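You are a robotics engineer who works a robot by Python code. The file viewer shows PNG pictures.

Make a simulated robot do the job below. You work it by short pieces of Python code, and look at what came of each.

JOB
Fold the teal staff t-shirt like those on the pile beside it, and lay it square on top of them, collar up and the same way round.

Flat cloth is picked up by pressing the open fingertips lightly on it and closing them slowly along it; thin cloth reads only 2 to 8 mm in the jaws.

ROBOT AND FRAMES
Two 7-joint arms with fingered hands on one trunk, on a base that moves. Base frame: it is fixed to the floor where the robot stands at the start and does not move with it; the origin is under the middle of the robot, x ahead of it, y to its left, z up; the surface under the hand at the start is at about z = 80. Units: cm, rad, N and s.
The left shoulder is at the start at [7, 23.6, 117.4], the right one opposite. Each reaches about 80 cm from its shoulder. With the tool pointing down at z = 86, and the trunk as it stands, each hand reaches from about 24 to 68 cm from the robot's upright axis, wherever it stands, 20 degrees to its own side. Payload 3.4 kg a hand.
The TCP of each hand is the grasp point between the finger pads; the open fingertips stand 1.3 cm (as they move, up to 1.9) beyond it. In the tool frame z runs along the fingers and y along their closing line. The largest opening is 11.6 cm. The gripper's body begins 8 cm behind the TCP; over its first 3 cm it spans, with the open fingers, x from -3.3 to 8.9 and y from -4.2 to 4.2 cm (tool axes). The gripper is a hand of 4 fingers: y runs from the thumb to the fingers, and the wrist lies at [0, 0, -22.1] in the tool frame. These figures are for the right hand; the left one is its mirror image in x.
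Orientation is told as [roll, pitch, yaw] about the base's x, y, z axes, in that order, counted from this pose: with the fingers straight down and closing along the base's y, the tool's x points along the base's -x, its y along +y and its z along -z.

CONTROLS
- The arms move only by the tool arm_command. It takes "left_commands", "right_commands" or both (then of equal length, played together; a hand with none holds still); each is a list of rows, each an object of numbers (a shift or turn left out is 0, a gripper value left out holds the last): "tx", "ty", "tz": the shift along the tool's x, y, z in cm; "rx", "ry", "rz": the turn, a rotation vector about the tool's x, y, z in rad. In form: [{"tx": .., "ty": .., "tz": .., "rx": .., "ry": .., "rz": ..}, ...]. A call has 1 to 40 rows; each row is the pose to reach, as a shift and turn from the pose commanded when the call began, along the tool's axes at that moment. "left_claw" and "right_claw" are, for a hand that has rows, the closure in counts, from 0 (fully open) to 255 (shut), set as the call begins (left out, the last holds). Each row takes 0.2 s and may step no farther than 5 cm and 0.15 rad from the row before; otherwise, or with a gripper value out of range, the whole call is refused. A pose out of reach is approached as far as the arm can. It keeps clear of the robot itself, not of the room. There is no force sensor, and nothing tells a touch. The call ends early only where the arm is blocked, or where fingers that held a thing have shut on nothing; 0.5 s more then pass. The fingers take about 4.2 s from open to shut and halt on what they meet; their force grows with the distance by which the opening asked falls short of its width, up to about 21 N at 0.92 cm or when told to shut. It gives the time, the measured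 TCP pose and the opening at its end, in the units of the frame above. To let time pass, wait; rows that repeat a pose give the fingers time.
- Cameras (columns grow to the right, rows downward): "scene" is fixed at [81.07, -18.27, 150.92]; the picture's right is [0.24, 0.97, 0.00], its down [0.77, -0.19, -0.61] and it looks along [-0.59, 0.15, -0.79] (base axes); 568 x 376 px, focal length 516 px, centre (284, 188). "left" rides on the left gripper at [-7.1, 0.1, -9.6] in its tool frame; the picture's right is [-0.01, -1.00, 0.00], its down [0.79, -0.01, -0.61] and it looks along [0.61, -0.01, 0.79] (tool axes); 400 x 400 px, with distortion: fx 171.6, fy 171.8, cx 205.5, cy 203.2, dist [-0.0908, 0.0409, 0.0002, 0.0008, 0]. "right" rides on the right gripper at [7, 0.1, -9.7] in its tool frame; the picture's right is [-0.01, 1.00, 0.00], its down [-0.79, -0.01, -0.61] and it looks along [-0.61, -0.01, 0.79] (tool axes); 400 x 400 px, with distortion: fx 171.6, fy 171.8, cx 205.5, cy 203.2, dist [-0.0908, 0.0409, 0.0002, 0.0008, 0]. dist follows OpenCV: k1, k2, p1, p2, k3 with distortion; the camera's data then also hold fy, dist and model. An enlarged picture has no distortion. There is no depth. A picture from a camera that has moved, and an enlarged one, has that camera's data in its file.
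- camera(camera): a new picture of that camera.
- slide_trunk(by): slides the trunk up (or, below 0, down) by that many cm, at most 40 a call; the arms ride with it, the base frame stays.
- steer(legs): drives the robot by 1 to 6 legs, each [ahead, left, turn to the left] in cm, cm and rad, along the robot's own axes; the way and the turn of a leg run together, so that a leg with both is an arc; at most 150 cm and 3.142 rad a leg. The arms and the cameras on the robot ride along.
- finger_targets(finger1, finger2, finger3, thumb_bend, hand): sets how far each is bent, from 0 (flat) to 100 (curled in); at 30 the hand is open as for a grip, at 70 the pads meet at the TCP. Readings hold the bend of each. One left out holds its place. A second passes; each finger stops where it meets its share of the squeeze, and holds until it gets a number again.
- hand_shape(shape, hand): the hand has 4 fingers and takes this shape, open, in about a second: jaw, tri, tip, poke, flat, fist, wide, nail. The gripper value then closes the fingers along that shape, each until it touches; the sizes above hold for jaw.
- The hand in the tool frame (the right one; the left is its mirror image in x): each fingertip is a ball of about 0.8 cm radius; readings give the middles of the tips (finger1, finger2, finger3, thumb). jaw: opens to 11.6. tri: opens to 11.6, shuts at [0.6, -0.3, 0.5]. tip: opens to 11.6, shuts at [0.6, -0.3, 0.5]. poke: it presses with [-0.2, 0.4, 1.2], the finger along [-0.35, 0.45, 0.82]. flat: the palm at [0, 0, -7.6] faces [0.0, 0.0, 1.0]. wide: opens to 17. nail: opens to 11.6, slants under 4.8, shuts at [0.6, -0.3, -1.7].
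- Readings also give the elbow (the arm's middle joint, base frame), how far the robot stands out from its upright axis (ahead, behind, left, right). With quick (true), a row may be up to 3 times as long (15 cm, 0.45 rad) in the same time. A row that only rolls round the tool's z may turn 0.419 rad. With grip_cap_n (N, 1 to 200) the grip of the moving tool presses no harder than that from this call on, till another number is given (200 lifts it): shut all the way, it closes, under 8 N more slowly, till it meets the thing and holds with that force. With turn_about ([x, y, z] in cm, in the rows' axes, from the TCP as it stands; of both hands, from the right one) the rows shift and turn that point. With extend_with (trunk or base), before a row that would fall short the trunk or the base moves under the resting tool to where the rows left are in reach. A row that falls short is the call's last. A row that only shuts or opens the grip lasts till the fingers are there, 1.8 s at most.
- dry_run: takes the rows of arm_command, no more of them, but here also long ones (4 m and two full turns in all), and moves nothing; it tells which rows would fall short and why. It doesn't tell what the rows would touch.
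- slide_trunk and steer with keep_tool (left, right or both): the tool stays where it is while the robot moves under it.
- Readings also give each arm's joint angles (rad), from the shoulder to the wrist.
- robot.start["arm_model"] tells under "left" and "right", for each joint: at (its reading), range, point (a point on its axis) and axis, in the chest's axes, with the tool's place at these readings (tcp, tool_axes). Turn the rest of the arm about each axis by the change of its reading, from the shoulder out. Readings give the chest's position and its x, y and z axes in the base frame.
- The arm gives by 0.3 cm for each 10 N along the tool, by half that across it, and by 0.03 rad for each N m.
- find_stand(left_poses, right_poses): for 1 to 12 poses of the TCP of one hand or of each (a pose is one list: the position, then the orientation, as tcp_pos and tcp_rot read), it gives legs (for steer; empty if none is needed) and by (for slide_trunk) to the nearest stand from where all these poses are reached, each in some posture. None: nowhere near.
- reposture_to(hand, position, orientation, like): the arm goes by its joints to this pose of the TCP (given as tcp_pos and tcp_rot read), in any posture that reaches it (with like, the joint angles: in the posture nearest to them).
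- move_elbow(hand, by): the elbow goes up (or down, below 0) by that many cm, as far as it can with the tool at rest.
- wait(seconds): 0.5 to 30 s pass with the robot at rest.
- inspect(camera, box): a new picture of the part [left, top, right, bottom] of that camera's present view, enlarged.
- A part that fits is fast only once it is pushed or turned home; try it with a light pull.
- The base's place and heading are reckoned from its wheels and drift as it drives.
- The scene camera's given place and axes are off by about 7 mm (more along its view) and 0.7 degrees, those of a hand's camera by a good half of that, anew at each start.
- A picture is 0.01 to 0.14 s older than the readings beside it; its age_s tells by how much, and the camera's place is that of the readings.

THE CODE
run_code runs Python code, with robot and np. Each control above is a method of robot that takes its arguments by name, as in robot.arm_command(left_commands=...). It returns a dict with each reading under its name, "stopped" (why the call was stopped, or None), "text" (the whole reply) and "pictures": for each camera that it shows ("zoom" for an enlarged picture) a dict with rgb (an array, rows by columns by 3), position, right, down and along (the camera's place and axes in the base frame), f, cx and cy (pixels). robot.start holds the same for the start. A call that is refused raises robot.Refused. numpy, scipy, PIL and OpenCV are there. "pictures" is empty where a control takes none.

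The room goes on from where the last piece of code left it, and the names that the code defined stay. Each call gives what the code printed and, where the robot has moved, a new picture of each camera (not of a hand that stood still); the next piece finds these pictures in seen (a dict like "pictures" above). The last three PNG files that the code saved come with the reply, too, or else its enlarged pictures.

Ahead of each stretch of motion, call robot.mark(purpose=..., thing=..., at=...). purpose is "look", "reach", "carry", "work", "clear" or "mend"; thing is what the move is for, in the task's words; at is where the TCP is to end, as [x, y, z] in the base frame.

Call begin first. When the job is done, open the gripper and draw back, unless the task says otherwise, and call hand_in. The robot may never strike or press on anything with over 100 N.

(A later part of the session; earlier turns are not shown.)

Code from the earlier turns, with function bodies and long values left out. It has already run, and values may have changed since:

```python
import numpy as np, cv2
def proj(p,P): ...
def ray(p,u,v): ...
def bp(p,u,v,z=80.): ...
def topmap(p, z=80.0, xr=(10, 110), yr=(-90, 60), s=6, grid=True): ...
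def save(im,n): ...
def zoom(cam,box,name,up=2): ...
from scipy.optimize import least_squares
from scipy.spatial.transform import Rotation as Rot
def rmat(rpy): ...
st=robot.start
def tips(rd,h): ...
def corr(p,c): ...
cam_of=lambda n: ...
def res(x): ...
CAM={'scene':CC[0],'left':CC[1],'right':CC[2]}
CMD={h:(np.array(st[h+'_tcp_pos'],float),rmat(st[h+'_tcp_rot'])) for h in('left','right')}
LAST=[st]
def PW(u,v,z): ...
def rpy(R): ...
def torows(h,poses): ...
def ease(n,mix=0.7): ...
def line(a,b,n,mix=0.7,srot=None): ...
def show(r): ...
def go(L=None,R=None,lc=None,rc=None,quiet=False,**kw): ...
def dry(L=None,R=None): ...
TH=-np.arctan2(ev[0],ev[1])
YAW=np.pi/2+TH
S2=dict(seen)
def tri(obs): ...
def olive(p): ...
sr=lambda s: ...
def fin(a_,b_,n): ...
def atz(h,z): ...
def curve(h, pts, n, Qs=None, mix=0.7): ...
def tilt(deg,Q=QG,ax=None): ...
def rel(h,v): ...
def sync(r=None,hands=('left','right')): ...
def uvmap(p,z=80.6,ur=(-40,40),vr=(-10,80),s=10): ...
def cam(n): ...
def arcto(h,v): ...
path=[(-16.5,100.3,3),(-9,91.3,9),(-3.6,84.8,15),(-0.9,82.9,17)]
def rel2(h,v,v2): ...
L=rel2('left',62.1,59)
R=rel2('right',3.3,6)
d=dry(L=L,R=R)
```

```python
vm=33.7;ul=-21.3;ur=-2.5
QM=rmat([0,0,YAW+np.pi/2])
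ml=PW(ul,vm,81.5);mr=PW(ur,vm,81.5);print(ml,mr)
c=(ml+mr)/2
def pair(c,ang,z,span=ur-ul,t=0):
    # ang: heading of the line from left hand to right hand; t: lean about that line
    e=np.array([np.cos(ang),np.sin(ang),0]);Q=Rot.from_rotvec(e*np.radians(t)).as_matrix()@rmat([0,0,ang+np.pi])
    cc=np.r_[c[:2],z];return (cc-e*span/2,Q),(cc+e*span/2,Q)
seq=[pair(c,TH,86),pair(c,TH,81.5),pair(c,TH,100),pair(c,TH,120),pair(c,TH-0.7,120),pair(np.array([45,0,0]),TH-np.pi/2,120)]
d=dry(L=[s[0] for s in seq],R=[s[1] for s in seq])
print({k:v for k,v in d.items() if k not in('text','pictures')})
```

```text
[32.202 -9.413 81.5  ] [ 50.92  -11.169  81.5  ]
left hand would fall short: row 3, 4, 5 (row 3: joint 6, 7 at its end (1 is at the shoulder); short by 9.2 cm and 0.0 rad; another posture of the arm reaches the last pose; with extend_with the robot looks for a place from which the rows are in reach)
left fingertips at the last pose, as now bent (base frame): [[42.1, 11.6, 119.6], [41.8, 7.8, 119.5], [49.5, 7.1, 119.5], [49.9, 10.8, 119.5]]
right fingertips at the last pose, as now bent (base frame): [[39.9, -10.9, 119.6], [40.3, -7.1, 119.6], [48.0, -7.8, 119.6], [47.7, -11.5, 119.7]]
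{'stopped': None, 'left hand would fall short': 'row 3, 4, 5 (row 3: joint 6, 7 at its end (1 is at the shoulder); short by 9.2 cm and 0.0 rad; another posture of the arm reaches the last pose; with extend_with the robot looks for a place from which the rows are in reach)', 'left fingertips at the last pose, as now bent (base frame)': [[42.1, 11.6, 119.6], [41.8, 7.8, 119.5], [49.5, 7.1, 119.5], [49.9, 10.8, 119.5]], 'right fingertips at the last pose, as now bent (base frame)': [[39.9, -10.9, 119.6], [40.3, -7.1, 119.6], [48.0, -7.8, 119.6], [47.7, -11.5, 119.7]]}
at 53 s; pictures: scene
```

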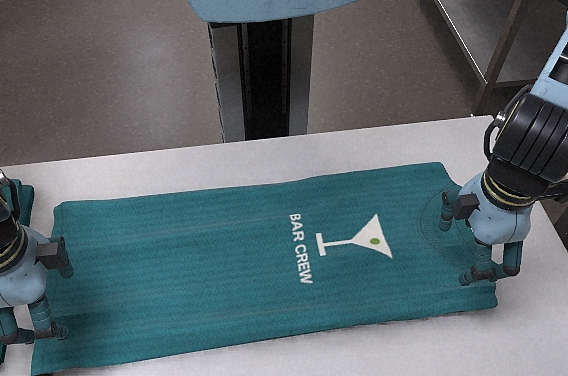

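```python
AM=st['arm_model']
def fk(h,q):
    m=AM[h];Rr=np.eye(3);t=np.zeros(3);pts=[]
    for i in range(7):
        ax=np.array(m['axis'][i]);ax=ax/np.linalg.norm(ax);p=np.array(m['point'][i]);pts.append(Rr@p+t)
        Ri=Rot.from_rotvec(ax*(q[i]-m['at'][i])).as_matrix();t=Rr@(p-Ri@p)+t;Rr=Rr@Ri
    return Rr@np.array(m['tcp'])+t,Rr@np.array(m['tool_axes']).T,np.array(pts)
def ik(h,pose,q0,chest=(0.3,-0.1,117.4),head=0.,elbz=None):
    Rb=Rot.from_euler('z',head).as_matrix();p=Rb.T@(pose[0]-np.array(chest));Q=Rb.T@pose[1]
    def f(q):
        a,b,P=fk(h,q);o=np.r_[a-p,30*Rot.from_matrix(b@Q.T).as_rotvec(),0.02*(q-q0)]
        return o if elbz is None else np.r_[o,0.3*(P[3][2]-elbz)]
    s=least_squares(f,q0);return s.x,np.abs(s.fun[:6]).max(),fk(h,s.x)[2][3]
ql=np.array(LAST[0]['left_joint angles']);qr=np.array(LAST[0]['right_joint angles'])
for ch in[(0.3,-0.1,117.4),(0.3,-12,117.4),(0.3,-0.1,127.4)]:
  for z in(81.5,92):
    for ez in(-12,-5,2):
        pl,pr=pair(c,TH,z)
        print(ch,z,ez,'L',*ik('left',pl,ql+[0,0,0,0,0,0,2.0],ch,elbz=ez),'| R',*ik('right',pr,qr+[0,0,0,0,0,0,-1.0],ch,elbz=ez))
```

```text
(0.3, -0.1, 117.4) 81.5 -12 L [ 1.119  0.011 -1.615  1.633 -2.022  1.554  3.113] 1.2504175977374877e-05 [ 31.304  21.109 -12.   ] | R [ 1.049  0.451 -1.262  1.41  -2.037  1.555 -0.588] 1.6011156716899677e-05 [ 29.527 -32.995 -11.999]
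(0.3, -0.1, 117.4) 81.5 -5 L [ 1.414 -0.041 -1.868  1.633 -1.749  1.295  3.199] 1.2748023680361958e-05 [33.462 19.838 -5.   ] | R [ 1.39   0.471 -1.751  1.41  -1.69   1.289 -0.507] 7.987547455456934e-06 [ 31.848 -33.423  -5.   ]
(0.3, -0.1, 117.4) 81.5 2 L [ 1.698 -0.166 -2.104  1.633 -1.459  1.014  3.209] 1.9701708602326562e-05 [33.23  16.741  2.   ] | R [ 1.707  0.34  -2.228  1.41  -1.306  1.    -0.53 ] 2.416659405213295e-05 [ 33.22  -30.506   2.   ]
(0.3, -0.1, 117.4) 92 -12 L [ 1.083 -0.038 -1.302  1.74  -2.027  1.904  3.111] 1.396726567648443e-05 [ 31.143  19.876 -12.   ] | R [ 1.026  0.388 -0.926  1.522 -2.124  1.912 -0.607] 2.784352025031467e-05 [ 30.007 -31.746 -11.999]
(0.3, -0.1, 117.4) 92 -5 L [ 1.379  0.009 -1.526  1.74  -1.75   1.645  3.197] 1.0680397221410749e-05 [33.611 21.068 -5.   ] | R [ 1.343  0.517 -1.37   1.522 -1.77   1.647 -0.5  ] 1.2760706038505987e-05 [ 31.346 -34.612  -5.   ]
(0.3, -0.1, 117.4) 92 2 L [ 1.659 -0.008 -1.738  1.74  -1.509  1.391  3.212] 1.1201947057060124e-05 [33.955 20.638  2.   ] | R [ 1.673  0.512 -1.811  1.522 -1.469  1.387 -0.487] 7.965825592037845e-06 [ 31.837 -34.486   2.   ]
(0.3, -12, 117.4) 81.5 -12 L [ 1.088  0.447 -1.59   2.02  -2.059  1.557  3.057] 1.6858171036709007e-05 [ 29.648  32.931 -12.   ] | R [ 1.085  0.072 -1.282  1.109 -2.109  1.561 -0.509] 4.237278213992113e-05 [ 31.404 -22.758 -11.999]
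(0.3, -12, 117.4) 81.5 -5 L [ 1.41   0.398 -1.882  2.02  -1.873  1.306  3.163] 1.8289391680023454e-05 [32.502 31.773 -5.   ] | R [ 1.408  0.081 -1.802  1.109 -1.608  1.282 -0.426] 2.1163853714867287e-05 [ 33.722 -22.971  -5.   ]
(0.3, -12, 117.4) 81.5 2 L [ 1.699  0.268 -2.14   2.02  -1.694  1.036  3.226] 1.8258144919209215e-05 [33.679 28.614  2.   ] | R [ 1.714 -0.088 -2.341  1.109 -1.01   0.975 -0.516] 5.565622716119378e-05 [ 33.762 -19.078   1.999]
(0.3, -12, 117.4) 92 -12 L [ 1.06   0.396 -1.253  2.132 -1.926  1.896  3.079] 1.2708883672989521e-05 [ 30.096  31.73  -12.   ] | R [ 1.048 -0.008 -0.902  1.238 -2.331  1.927 -0.559] 7.217537365988846e-05 [ 31.292 -21.052 -11.999]
(0.3, -12, 117.4) 92 -5 L [ 1.367  0.45  -1.51   2.132 -1.739  1.644  3.147] 1.4807789707305119e-05 [32.08  33.015 -5.   ] | R [ 1.364  0.137 -1.385  1.239 -1.814  1.651 -0.404] 2.062213803810664e-05 [ 33.711 -24.464  -5.   ]
(0.3, -12, 117.4) 92 2 L [ 1.666  0.432 -1.762  2.132 -1.575  1.397  3.168] 1.577738724378719e-05 [32.638 32.599  2.   ] | R [ 1.665  0.127 -1.819  1.239 -1.4    1.381 -0.394] 1.880232945872251e-05 [ 34.115 -24.244   2.   ]
(0.3, -0.1, 127.4) 81.5 -12 L [ 1.146 -0.081 -1.93   1.401 -1.959  1.209  3.109] 1.4076662021541498e-05 [ 30.948  18.789 -12.   ] | R [ 1.103  0.364 -1.625  1.155 -1.897  1.203 -0.613] 1.857121196024991e-05 [ 30.383 -30.588 -12.   ]
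(0.3, -0.1, 127.4) 81.5 -5 L [ 1.444 -0.253 -2.258  1.401 -1.591  0.906  3.18 ] 2.987787426889099e-05 [32.202 14.707 -5.   ] | R [ 1.447  0.238 -2.241  1.155 -1.375  0.886 -0.589] 4.0362122163628555e-05 [ 33.386 -27.803  -5.   ]
(0.3, -0.1, 127.4) 81.5 2 L [ 1.779 -0.628 -2.654  1.401 -0.826  0.496  2.943] 0.00017864454670757368 [28.096  6.533  1.998] | R [ 1.709 -0.273 -3.101  1.166 -0.003  0.539 -1.199] 0.09742224056124371 [ 33.145 -16.046   0.893]
(0.3, -0.1, 127.4) 92 -12 L [ 1.117  0.012 -1.6    1.641 -2.023  1.571  3.113] 1.2378684344712596e-05 [ 31.306  21.134 -12.   ] | R [ 1.047  0.452 -1.246  1.418 -2.041  1.572 -0.588] 1.615741237515067e-05 [ 29.517 -33.02  -11.999]
(0.3, -0.1, 127.4) 92 -5 L [ 1.412 -0.035 -1.851  1.641 -1.751  1.312  3.199] 1.2684235506588546e-05 [33.483 19.982 -5.   ] | R [ 1.387  0.477 -1.731  1.418 -1.697  1.307 -0.506] 7.792172503684469e-06 [ 31.791 -33.565  -5.   ]
(0.3, -0.1, 127.4) 92 2 L [ 1.696 -0.154 -2.085  1.641 -1.466  1.034  3.21 ] 1.849085488458968e-05 [33.305 17.033  2.   ] | R [ 1.706  0.354 -2.204  1.418 -1.321  1.021 -0.526] 2.2117197737259175e-05 [ 33.134 -30.824   2.   ]
at 53 s; pictures: none, as the robot has not moved
```

```python
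p=zoom('scene',[420,110,568,300],'s7')
pc=corr(p,CAM['scene']);im=cv2.resize(p['rgb'],None,fx=2,fy=2,interpolation=cv2.INTER_CUBIC)
P0,Q0=np.array(LAST[0]['left_tcp_pos']),rmat(LAST[0]['left_tcp_rot'])
for x in range(-12,13,2):
    for z in range(-20,-5,2):
        u,v=proj(pc,P0+Q0@[x,0,z]);cv2.circle(im,(int(u*2),int(v*2)),2,(255,255,0),-1)
        if z==-6: cv2.putText(im,str(x),(int(u*2),int(v*2)+14),0,0.45,(255,255,0),1)
        if x==12: cv2.putText(im,str(z),(int(u*2)-34,int(v*2)),0,0.45,(255,255,0),1)
save(im,'s7.png')
def pair(c,ang,z,span=ur-ul,t=0):
    e=np.array([np.cos(ang),np.sin(ang),0]);T=Rot.from_rotvec(e*np.radians(t)).as_matrix()
    cc=np.r_[c[:2],z];return (cc-e*span/2,T@rmat([0,0,ang])),(cc+e*span/2,T@rmat([0,0,ang+np.pi]))
seq=[pair(c,TH,86),pair(c,TH,81.5),pair(c,TH,100),pair(c,TH-0.7,100),pair(np.array([45,0,0]),TH-np.pi/2,100)]
d=dry(L=[s[0] for s in seq],R=[s[1] for s in seq])
for s in seq: print(ik('left',s[0],ql,elbz=-3)[0],ik('right',s[1],qr,elbz=-3)[0])
```

```text
every row is in reach
left fingertips at the last pose, as now bent (base frame): [[49.6, 7.1, 99.6], [50.0, 10.9, 99.5], [42.2, 11.6, 99.5], [41.9, 7.9, 99.5]]
right fingertips at the last pose, as now bent (base frame): [[40.0, -10.9, 99.6], [40.4, -7.1, 99.6], [48.1, -7.8, 99.6], [47.8, -11.5, 99.7]]
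[ 1.48  -0.016 -1.783  1.695 -1.687  1.374  0.067] [ 1.463  0.504 -1.713  1.475 -1.645  1.37  -0.492]
[ 1.495 -0.068 -1.936  1.633 -1.672  1.218  0.068] [ 1.484  0.45  -1.887  1.41  -1.591  1.21  -0.502]
[ 1.432 -0.029 -1.325  1.733 -1.669  1.838  0.068] [ 1.409  0.485 -1.211  1.515 -1.733  1.844 -0.495]
[ 1.431  0.184 -1.309  1.854 -1.637  1.835 -0.721] [ 1.385  0.716 -1.198  1.725 -1.672  1.838  0.192]
[ 1.41   0.536 -1.241  1.739 -1.667  1.838  4.216] [ 1.406  0.564 -1.243  1.818 -1.648  1.836  1.315]
at 53 s; pictures: scene, s7.png
```

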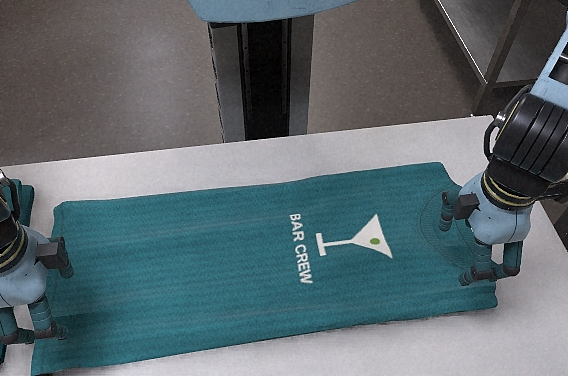

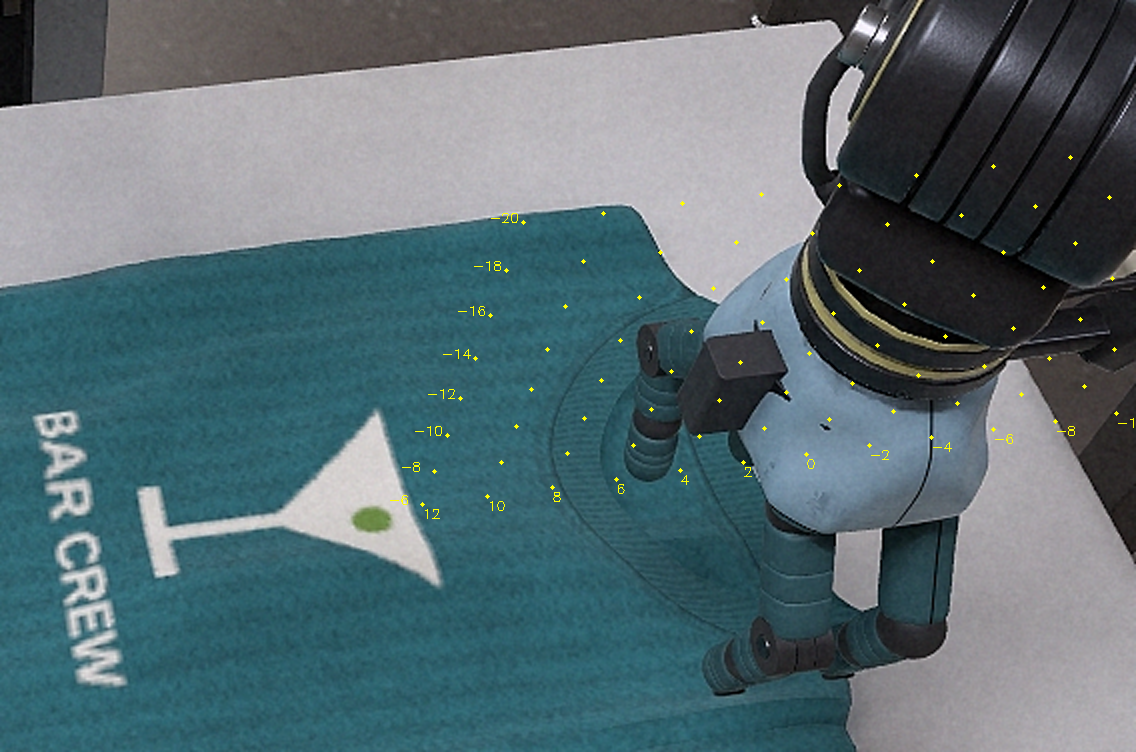

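```python
pl,pr=pair(c,TH,83.0)
robot.mark(purpose='reach',thing='teal t-shirt, middle of the folded strip',at=[float(x) for x in pr[0][:2]]+[81.4])
yl=lambda f:rmat([0,0,YAW-np.pi/2*f]);yr=lambda f:rmat([0,0,YAW+np.pi/2*f])
L=curve('left',[PW(-14,50,92.5),PW(-21,38,88),PW(ul,vm+0.3,84.6),pl[0]],17,[yl(.42),yl(.86),yl(1),pl[1]],mix=0.5)+[(np.r_[pl[0][:2],z],pl[1]) for z in(82.2,81.7,81.3)]
R=curve('right',[PW(-2,18,92.5),PW(-2.3,29.5,88),PW(ur,vm-0.3,84.6),pr[0]],17,[yr(.42),yr(.86),yr(1),pr[1]],mix=0.5)+[(np.r_[pr[0][:2],z],pr[1]) for z in(82.2,81.7,81.3)]
print(min(np.linalg.norm(a[0]-b[0]) for a,b in zip(L,R)))
d=dry(L=L,R=R)
if 'every row is in reach' in d['text']:
    r=go(L=L,R=R)
```

```text
18.800000000000004
every row is in reach
left fingertips at the last pose, as now bent (base frame): [[34.6, -5.7, 80.8], [30.8, -5.4, 80.7], [30.1, -13.1, 80.7], [33.8, -13.5, 80.7]]
right fingertips at the last pose, as now bent (base frame): [[52.5, -15.2, 81.0], [48.7, -14.8, 80.9], [49.4, -7.1, 80.9], [53.1, -7.4, 81.1]]
t 57.3 stopped None base [-0.2, -0.03, 0.0] chest [0.21, -0.06, 117.57]
left [32.3, -9.4, 81.64] [0.0, -0.003, -0.094] err [0.098 0.013 0.34 ] w 6.19 bend [49.0, 49.0, 49.0, 49.0] tips [[-1.96, 3.85, 0.5], [1.86, 3.84, 0.48], [1.95, -3.83, 0.48], [-1.77, -3.88, 0.49]] q [1.405, -0.035, -1.857, 1.641, -1.768, 1.307, 0.061] elb [33.7, 19.9, 112.3]
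right [50.94, -11.11, 81.71] [0.0, 0.009, 3.047] err [0.02  0.059 0.41 ] w 6.12 bend [49.0, 49.0, 49.0, 48.0] tips [[1.93, 3.94, 0.44], [-1.94, 3.89, 0.59], [-1.9, -3.88, 0.54], [1.8, -3.87, 0.43]] q [1.524, 0.447, -1.934, 1.431, -1.569, 1.18, -0.482] elb [32.7, -33.0, 115.3]
at 57 s; pictures: scene, right, left
```

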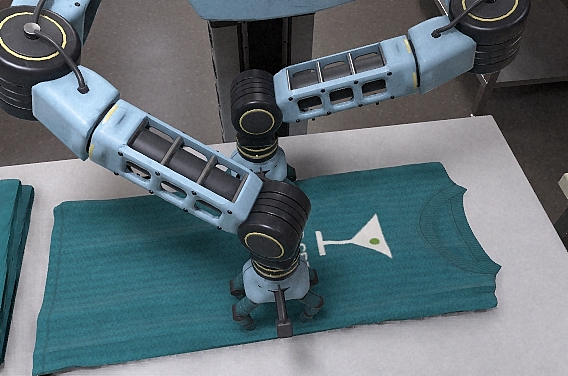

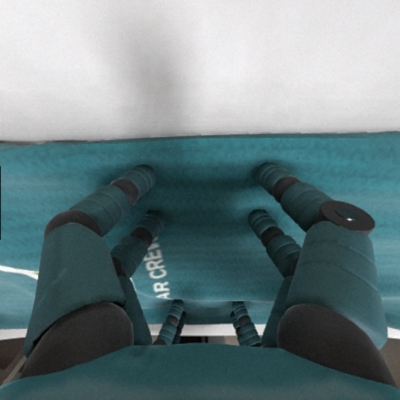

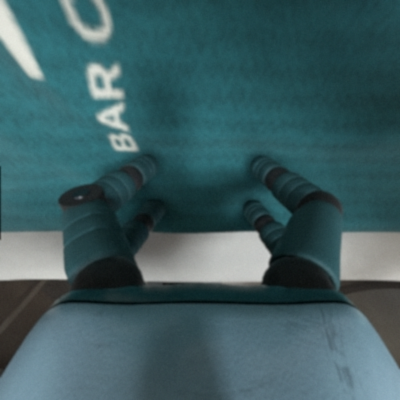

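```python
r=go(L=[CMD['left']]*13,R=[CMD['right']]*13,lc=255,rc=255)
zoom('right',[100,100,310,260],'r5');zoom('left',[100,100,310,290],'l5');zoom('scene',[200,270,380,376],'s6')
```

```text
t 62.8 stopped None base [-0.2, -0.03, 0.0] chest [0.2, -0.03, 117.55]
left [32.29, -9.41, 81.56] [-0.002, -0.009, -0.094] err [0.088 0.003 0.26 ] w 1.44 bend [69.0, 69.0, 70.0, 68.0] tips [[-1.95, 1.13, 0.27], [1.89, 1.23, 0.08], [1.89, -1.02, 0.12], [-1.79, -0.86, 0.26]] q [1.405, -0.035, -1.861, 1.644, -1.775, 1.304, 0.068] elb [33.7, 19.9, 112.3]
right [50.93, -11.05, 81.76] [-0.002, 0.007, 3.047] err [0.01  0.119 0.46 ] w 0.65 bend [68.0, 69.0, 69.0, 68.0] tips [[1.93, 1.13, 0.33], [-1.95, 0.94, 0.47], [-1.89, -1.02, 0.39], [1.81, -0.93, 0.46]] q [1.524, 0.447, -1.934, 1.431, -1.569, 1.182, -0.483] elb [32.8, -33.0, 115.3]
at 63 s; pictures: scene, right, left, r5.png, l5.png, s6.png
```

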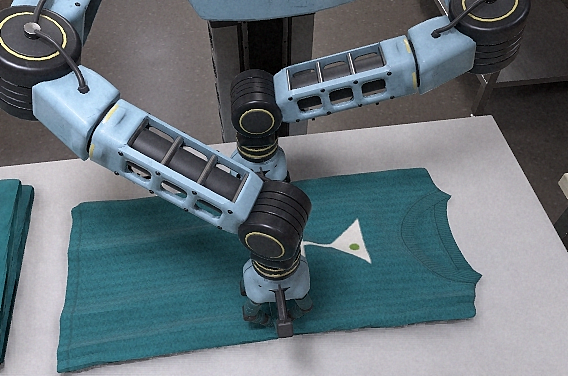

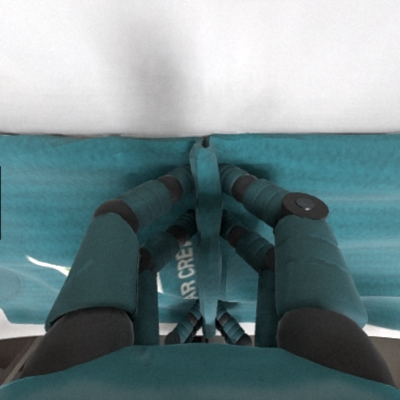

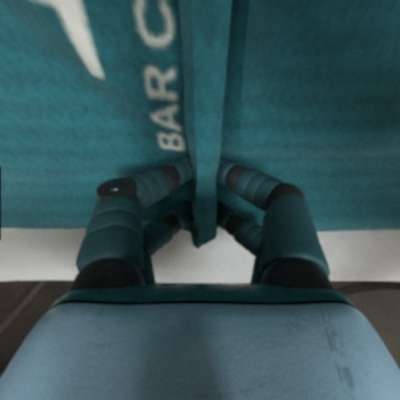

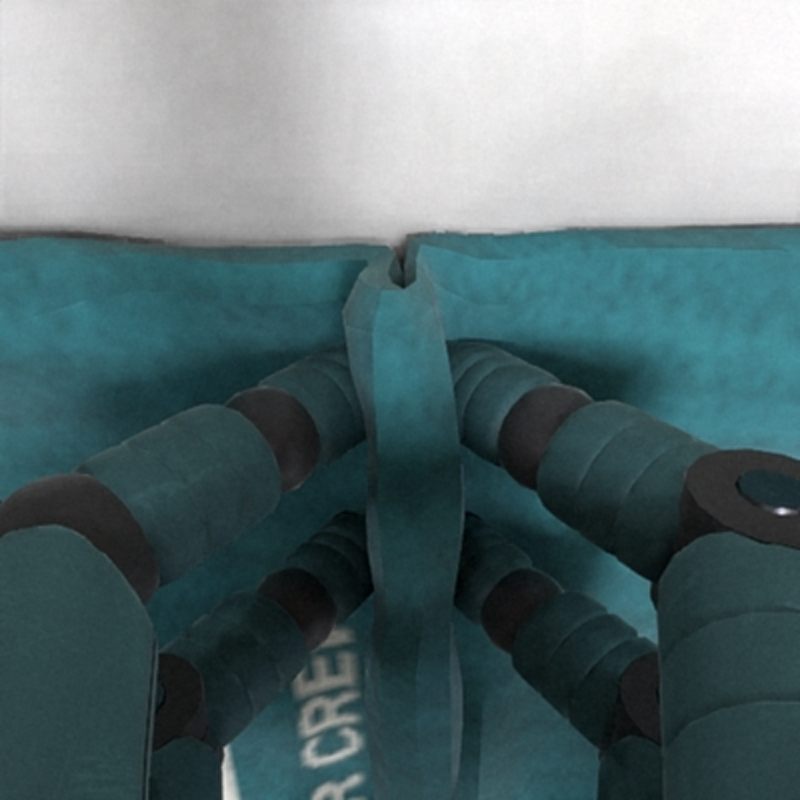

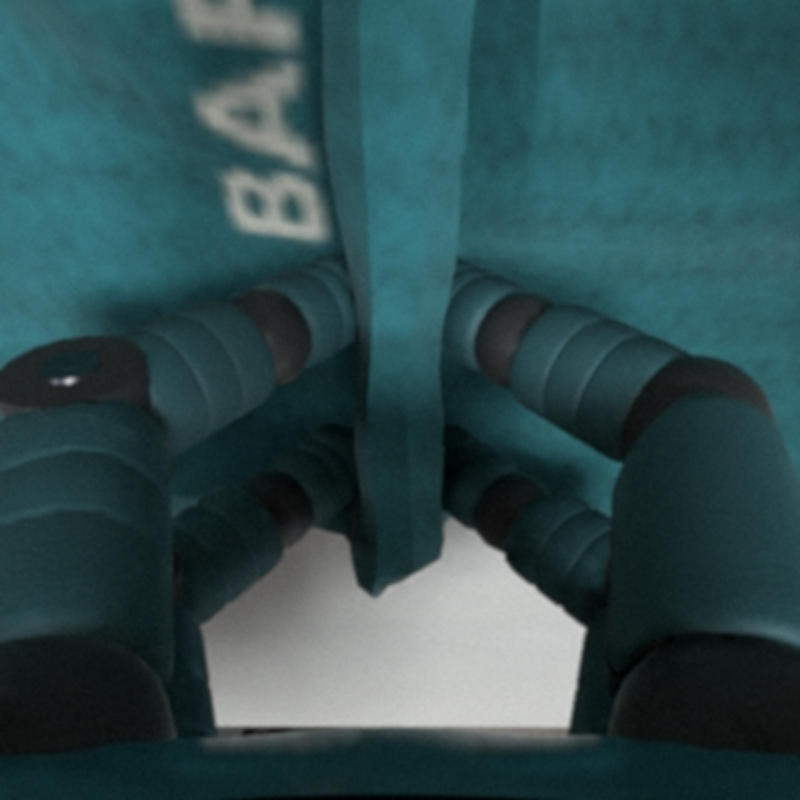

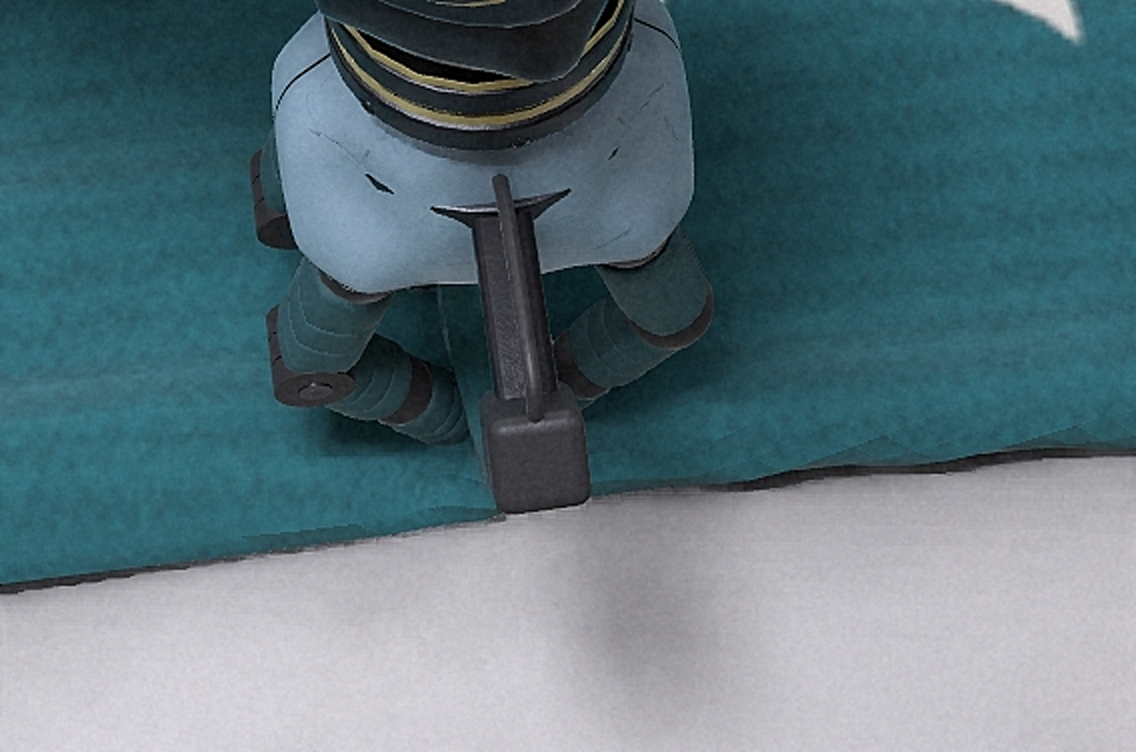

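```python
robot.mark(purpose='work',thing='teal t-shirt, fold in half by lifting its middle',at=[float(x) for x in pr[0][:2]]+[120.])
pl,pr=pair(c,TH,97.5)
r=go(L=line(CMD['left'],pl,13,mix=0.7),R=line(CMD['right'],pr,13,mix=0.7))
zoom('right',[80,60,330,280],'r5');zoom('scene',[130,180,450,376],'s6')
```

```text
t 65.9 stopped None base [-0.2, -0.03, 0.0] chest [0.36, -0.1, 117.54]
left [32.28, -9.42, 97.39] [0.002, -0.005, -0.093] err [ 0.078 -0.007 -0.11 ] w 1.25 bend [69.0, 69.0, 70.0, 68.0] tips [[-1.87, 1.12, 0.4], [1.89, 1.23, 0.08], [1.89, -0.99, 0.12], [-1.79, -0.86, 0.26]] q [1.648, 0.01, -1.566, 1.758, -1.503, 1.566, 0.084] elb [34.3, 21.0, 119.7]
right [50.82, -11.18, 97.68] [-0.002, 0.007, 3.047] err [-0.1   -0.011  0.18 ] w 0.61 bend [68.0, 69.0, 69.0, 68.0] tips [[1.93, 1.13, 0.33], [-1.95, 0.94, 0.47], [-1.89, -1.02, 0.39], [1.81, -0.93, 0.46]] q [1.78, 0.532, -1.77, 1.559, -1.398, 1.477, -0.475] elb [31.6, -35.1, 122.2]
at 66 s; pictures: scene, right, left, r5.png, s6.png
```

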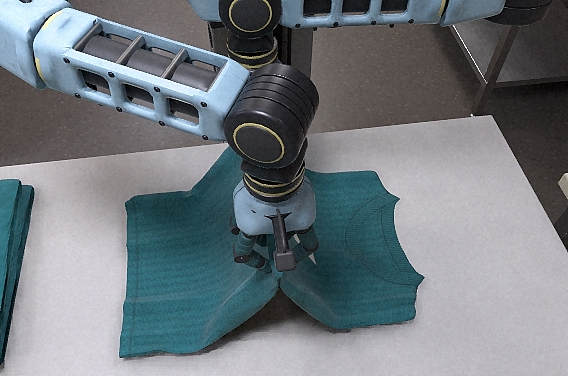

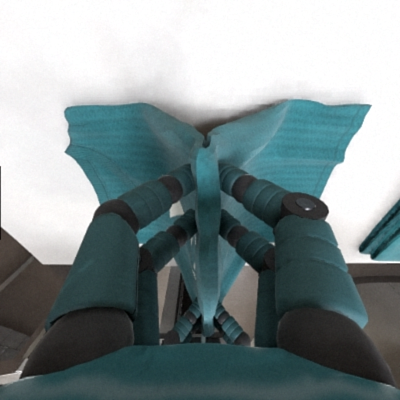

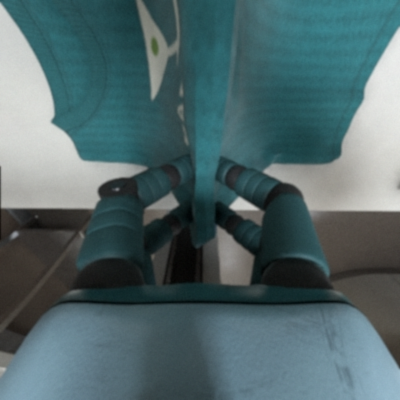

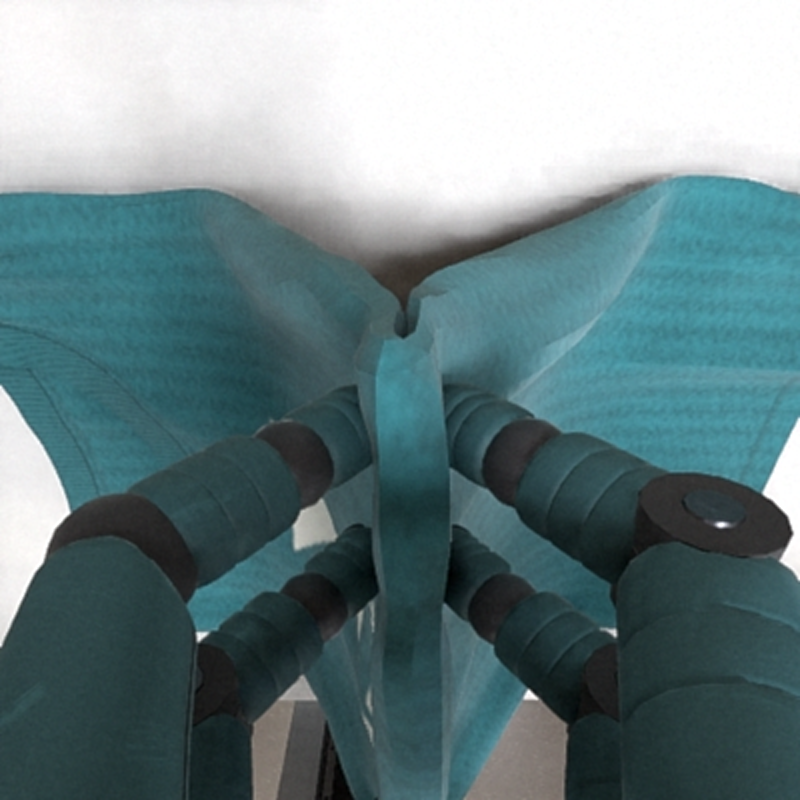

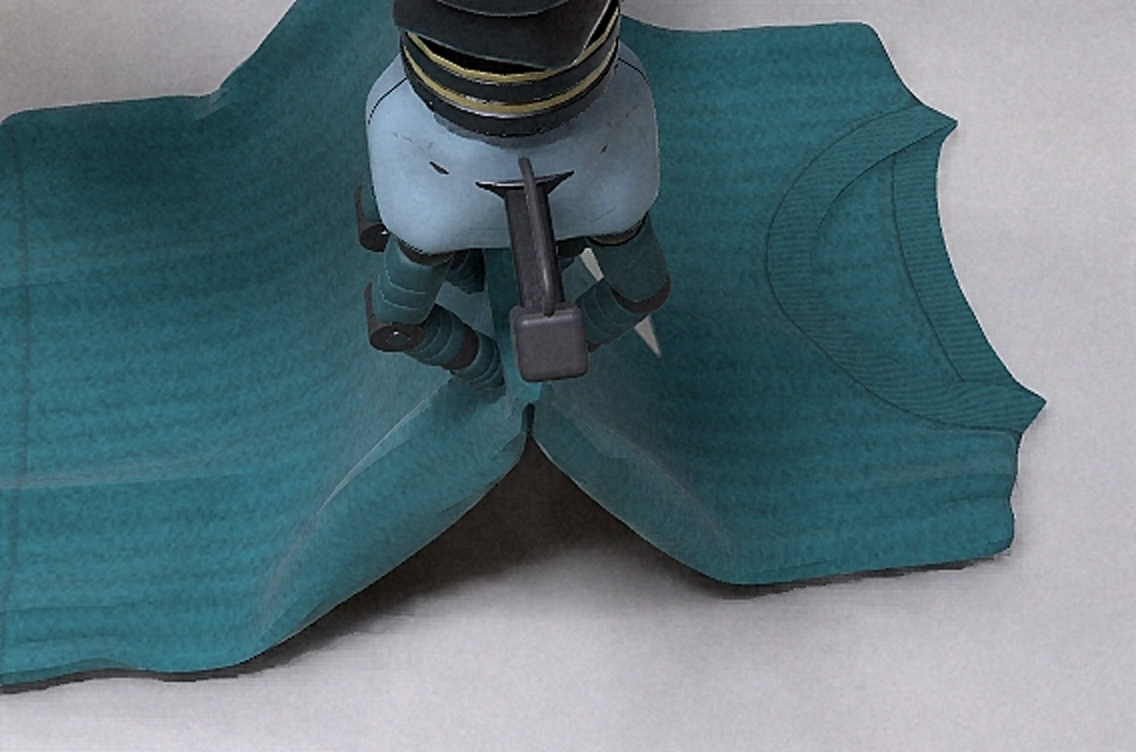

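```python
r=robot.slide_trunk(by=22.5);LAST[0]=r
for h in CMD: CMD[h]=(CMD[h][0]+[0,0,22.5],CMD[h][1])
show(r)
for n in('right','left'): pass
zoom('right',[100,60,310,270],'r5');zoom('left',[80,0,330,280],'l5')
```

```text
t 70.0 stopped None base [-0.2, -0.03, 0.0] chest [0.47, -0.12, 139.81]
left [32.34, -9.46, 119.87] [0.002, -0.005, -0.093] err [ 0.138 -0.047 -0.13 ] w 1.25 bend [69.0, 69.0, 70.0, 68.0] tips [[-1.87, 1.12, 0.4], [1.89, 1.23, 0.08], [1.89, -0.99, 0.12], [-1.79, -0.86, 0.26]] q [1.66, 0.01, -1.567, 1.758, -1.491, 1.56, 0.084] elb [34.3, 21.0, 142.3]
right [50.92, -11.19, 120.12] [-0.002, 0.007, 3.047] err [-0.    -0.021  0.12 ] w 0.61 bend [68.0, 69.0, 69.0, 68.0] tips [[1.93, 1.13, 0.33], [-1.95, 0.94, 0.47], [-1.89, -1.02, 0.39], [1.81, -0.93, 0.46]] q [1.803, 0.527, -1.796, 1.557, -1.377, 1.464, -0.478] elb [31.5, -35.0, 145.0]
at 71 s; pictures: scene, right, left, r5.png, l5.png
```

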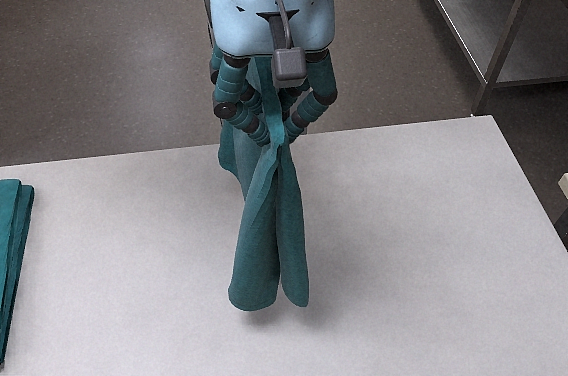

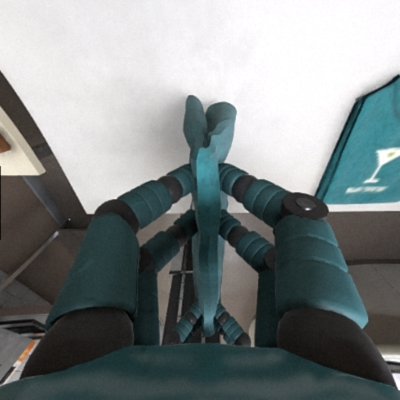

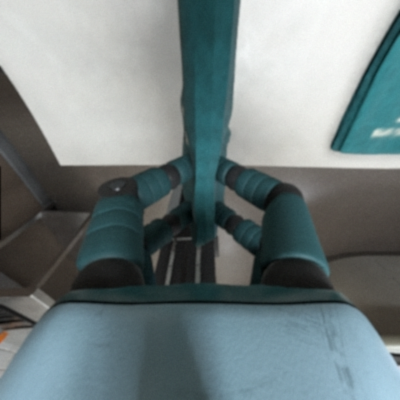

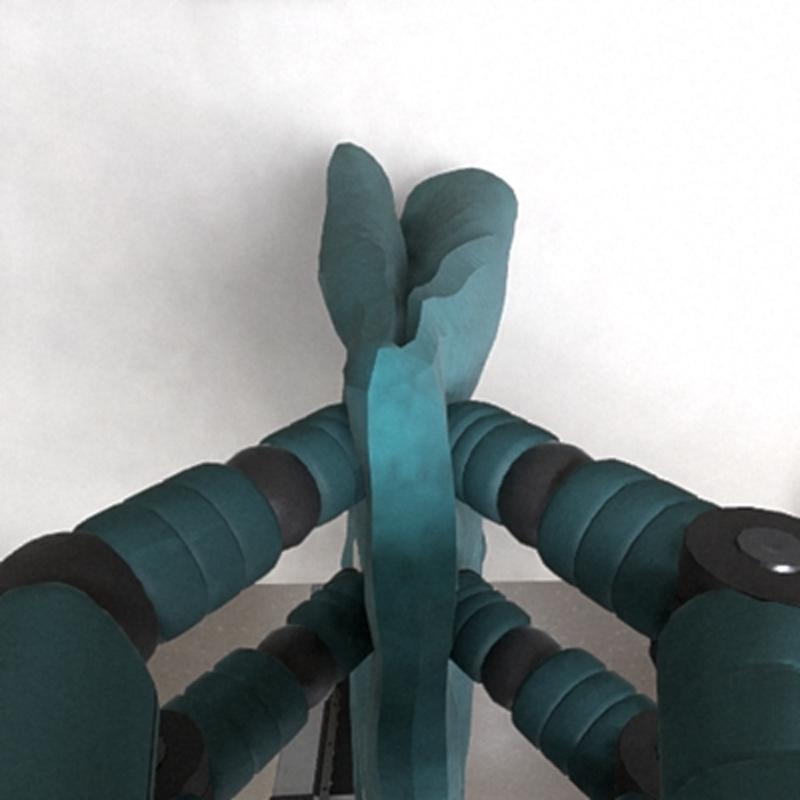

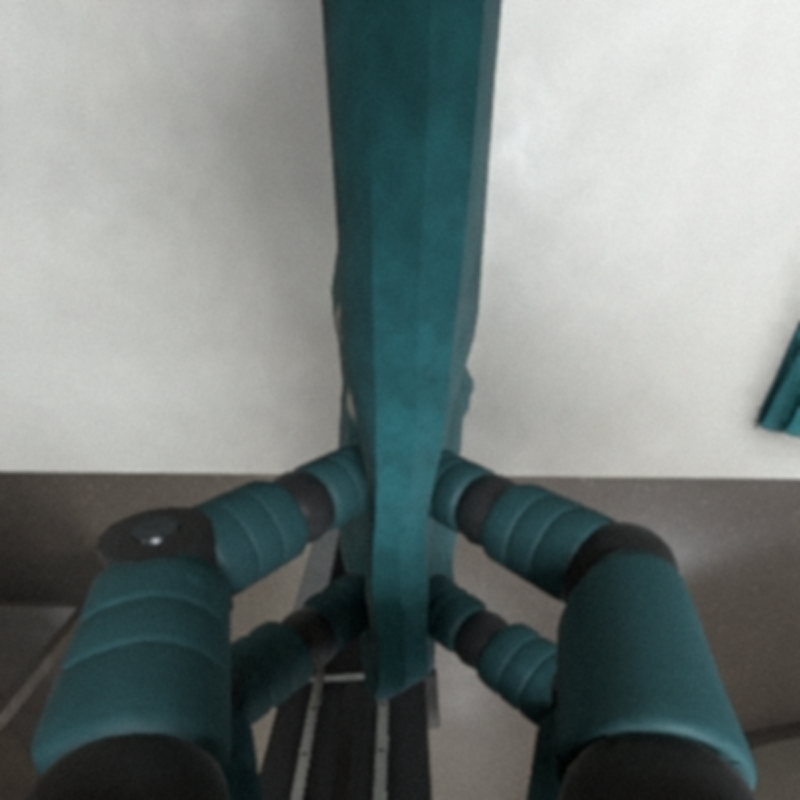

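```python
pr_=cam('right');pl_=cam('left')
save(np.hstack([topmap(pr_,z=0,xr=(-130,50),yr=(-170,60),s=3),topmap(pl_,z=0,xr=(-130,50),yr=(-170,60),s=3)]),'a.png')
save(np.hstack([topmap(pr_,z=83.0,xr=(8,60),yr=(-85,-40),s=13),topmap(pl_,z=83.0,xr=(8,60),yr=(-85,-40),s=13)]),'b.png')
zoom('right',[250,190,400,390],'r5')
```

```text
at 71 s; pictures: a.png, b.png, r5.png
```

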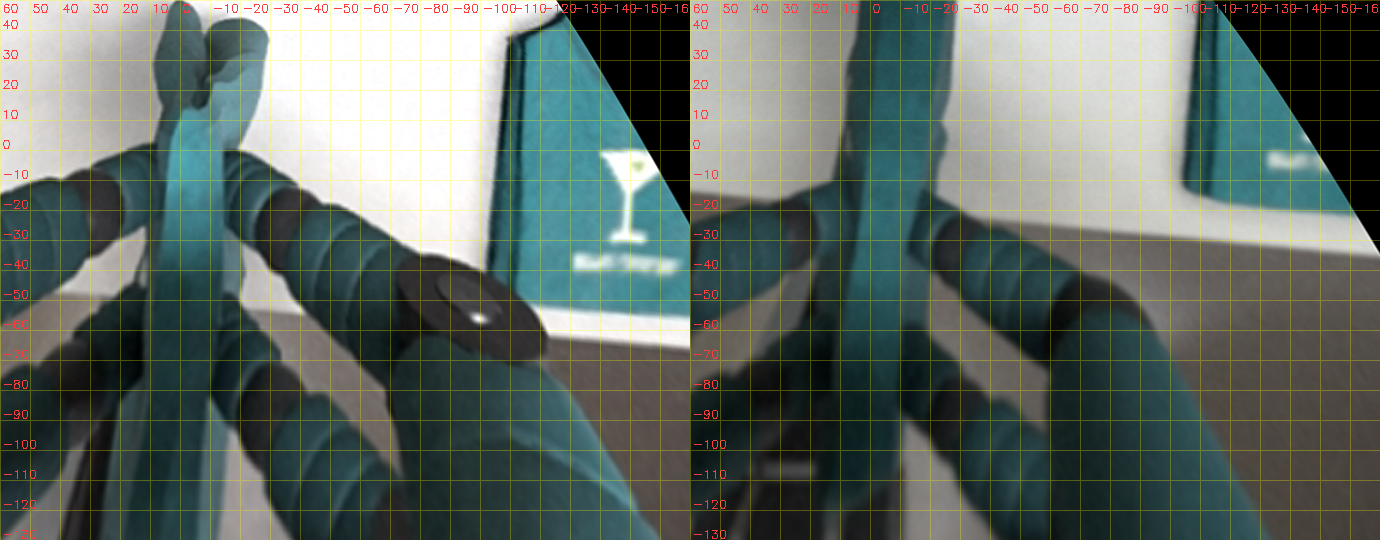

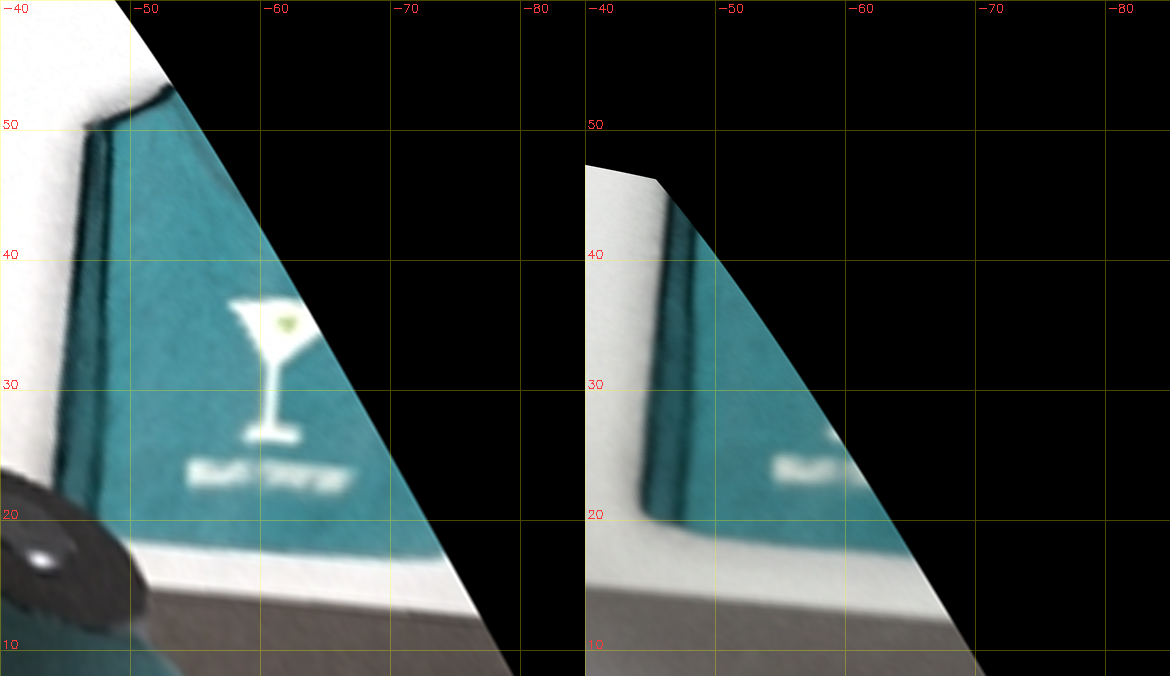

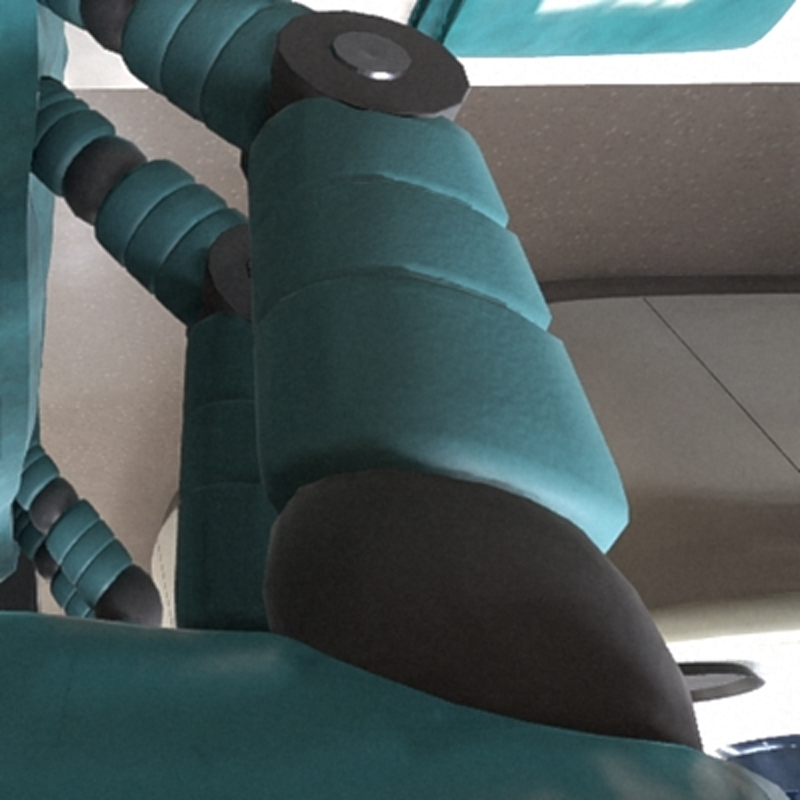

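```python
robot.mark(purpose='carry',thing='folded teal t-shirt, onto the pile',at=[19.4,-70.5,86.6])
s=ease(22,0.8);c2=np.array([58,-0.0,0])
seq=[pair(c+(c2-c)*t**1.3,TH+(-np.pi/2-TH)*t,120) for t in s]
L=[q[0] for q in seq];R=[q[1] for q in seq]
d=dry(L=L,R=R)
if 'every row is in reach' in d['text']:
    r=go(L=L,R=R)
```

```text
every row is in reach
left fingertips at the last pose, as now bent (base frame): [[59.1, 7.5, 119.7], [59.2, 11.3, 120.0], [57.0, 11.3, 120.0], [57.1, 7.6, 119.8]]
right fingertips at the last pose, as now bent (base frame): [[56.8, -11.3, 119.8], [56.9, -7.5, 119.8], [58.9, -7.5, 119.8], [58.8, -11.2, 119.8]]
t 76.6 stopped None base [-0.2, -0.03, 0.0] chest [0.56, -0.0, 139.93]
left [58.1, 9.48, 120.04] [0.007, 0.0, -1.566] err [0.1  0.08 0.04] w 1.14 bend [68.0, 69.0, 70.0, 68.0] tips [[-1.87, 1.12, 0.4], [1.88, 1.1, 0.11], [1.89, -0.99, 0.12], [-1.9, -0.82, 0.28]] q [1.614, 0.298, -1.56, 1.086, -1.552, 1.604, -2.349] elb [34.0, 28.9, 141.2]
right [57.99, -9.33, 120.2] [-0.002, -0.002, 1.571] err [-0.01  0.07  0.2 ] w 0.57 bend [69.0, 69.0, 70.0, 69.0] tips [[1.9, 1.1, 0.46], [-1.95, 0.94, 0.47], [-1.93, -0.95, 0.39], [1.68, -0.94, 0.45]] q [1.78, 0.274, -1.855, 1.082, -1.288, 1.466, 0.766] elb [33.6, -28.4, 144.79]
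at 77 s; pictures: scene, right, left
```

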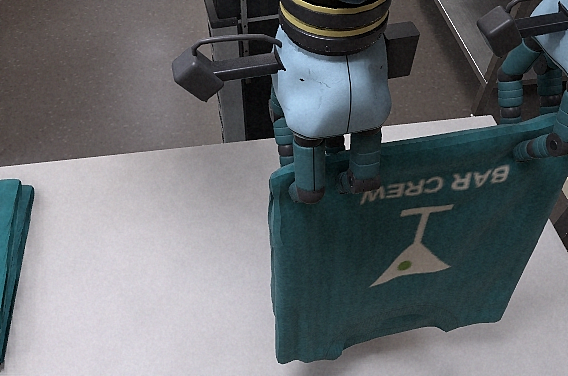

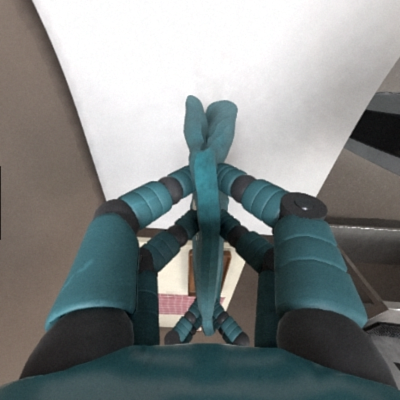

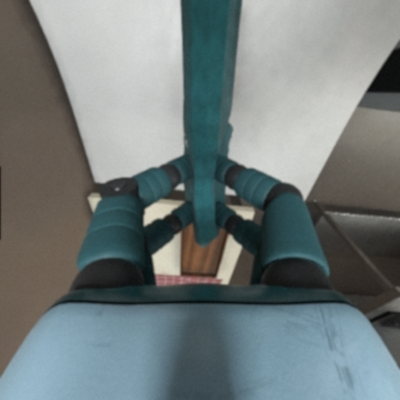

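```python
p=zoom('scene',[250,110,568,376],'s6');pc=corr(p,CAM['scene'])
def vmap(p,x,yr,zr,s=18):
    ys=np.arange(yr[0],yr[1],1/s);zs=np.arange(zr[1],zr[0],-1/s);Zz,Y=np.meshgrid(zs,ys,indexing='ij')
    u,v=proj(p,np.stack([np.full_like(Y,x),Y,Zz],-1));im=cv2.remap(np.ascontiguousarray(p['rgb']),u.astype('f4'),v.astype('f4'),cv2.INTER_CUBIC)
    for z in range(zr[0],zr[1],5): q=int((zr[1]-z)*s);cv2.line(im,(0,q),(im.shape[1],q),(200,200,0),1);cv2.putText(im,str(z),(2,q-2),0,.4,(255,60,60))
    for y in range(yr[0],yr[1],5): q=int((y-yr[0])*s);cv2.line(im,(q,0),(q,im.shape[0]),(200,200,0),1);cv2.putText(im,str(y),(q+2,12),0,.4,(255,60,60))
    return im
save(vmap(pc,59.5,(-20,20),(80,125)),'a.png')
```

```text
at 77 s; pictures: s6.png, a.png
```

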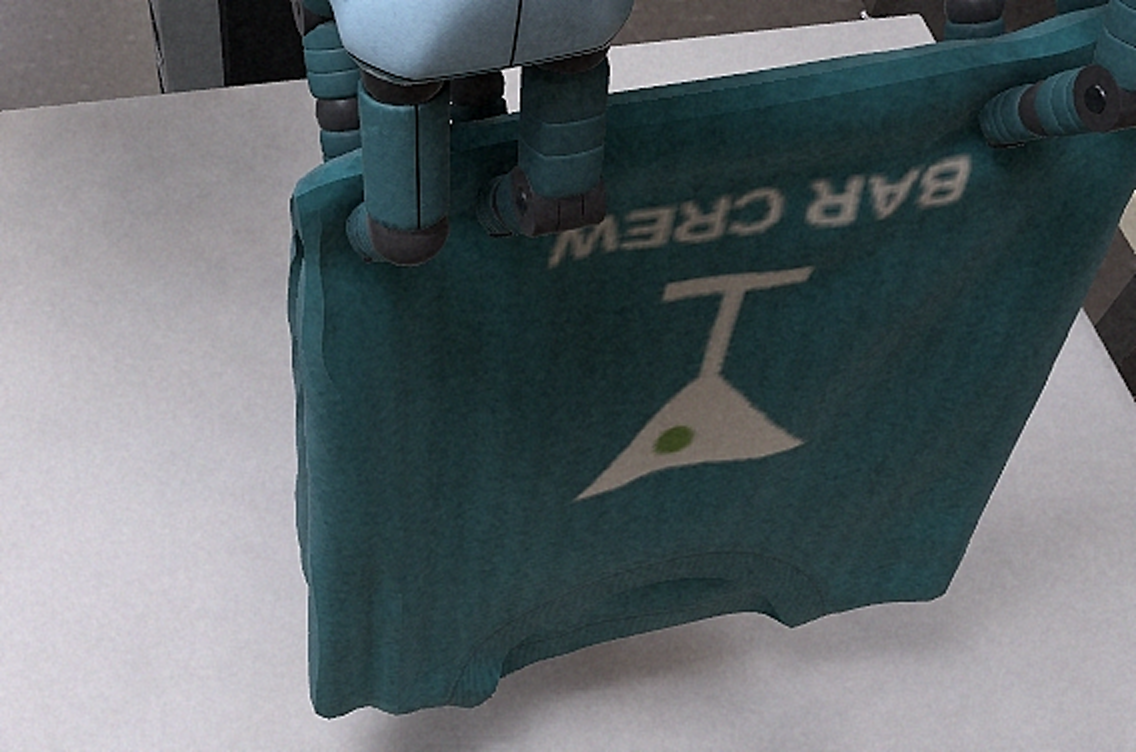

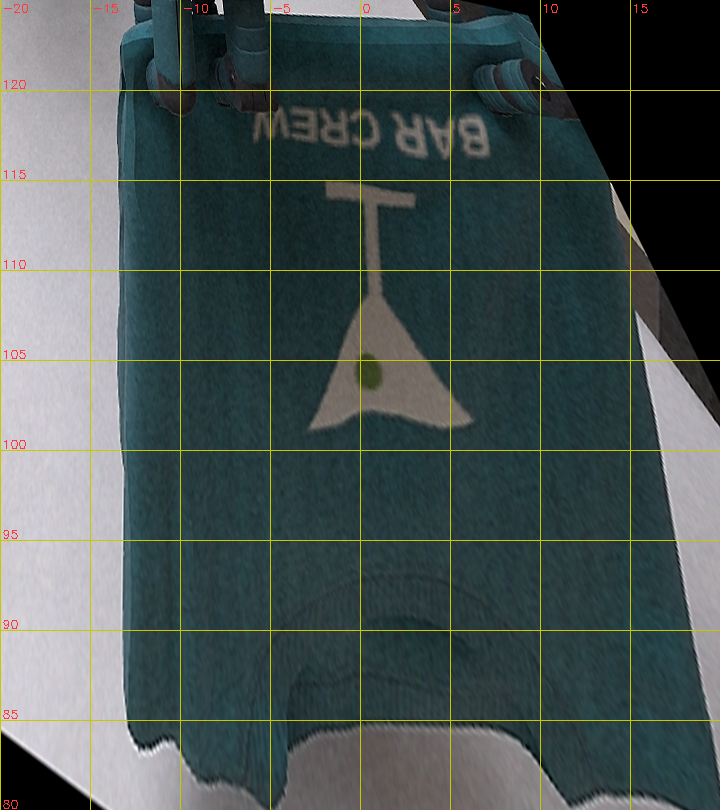

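```python
save(topmap(corr(S2['right'],CAM['right']),z=80,xr=(10,110),yr=(-150,-30),s=5),'a.png')
zoom('right',[300,40,400,260],'r5')
print(robot.find_stand(left_poses=[[54,-53.5,117,0,0,-1.62],[20.5,-51.7,86.6,0,0,-1.62]],right_poses=[[53,-72.3,117,0,0,1.52],[19.5,-70.5,86.6,0,0,1.52]])['text'])
```

```text
legs: [[15.0, -45.0, 0.0]]
by: 0.0
at 77 s; pictures: scene, a.png, r5.png
```

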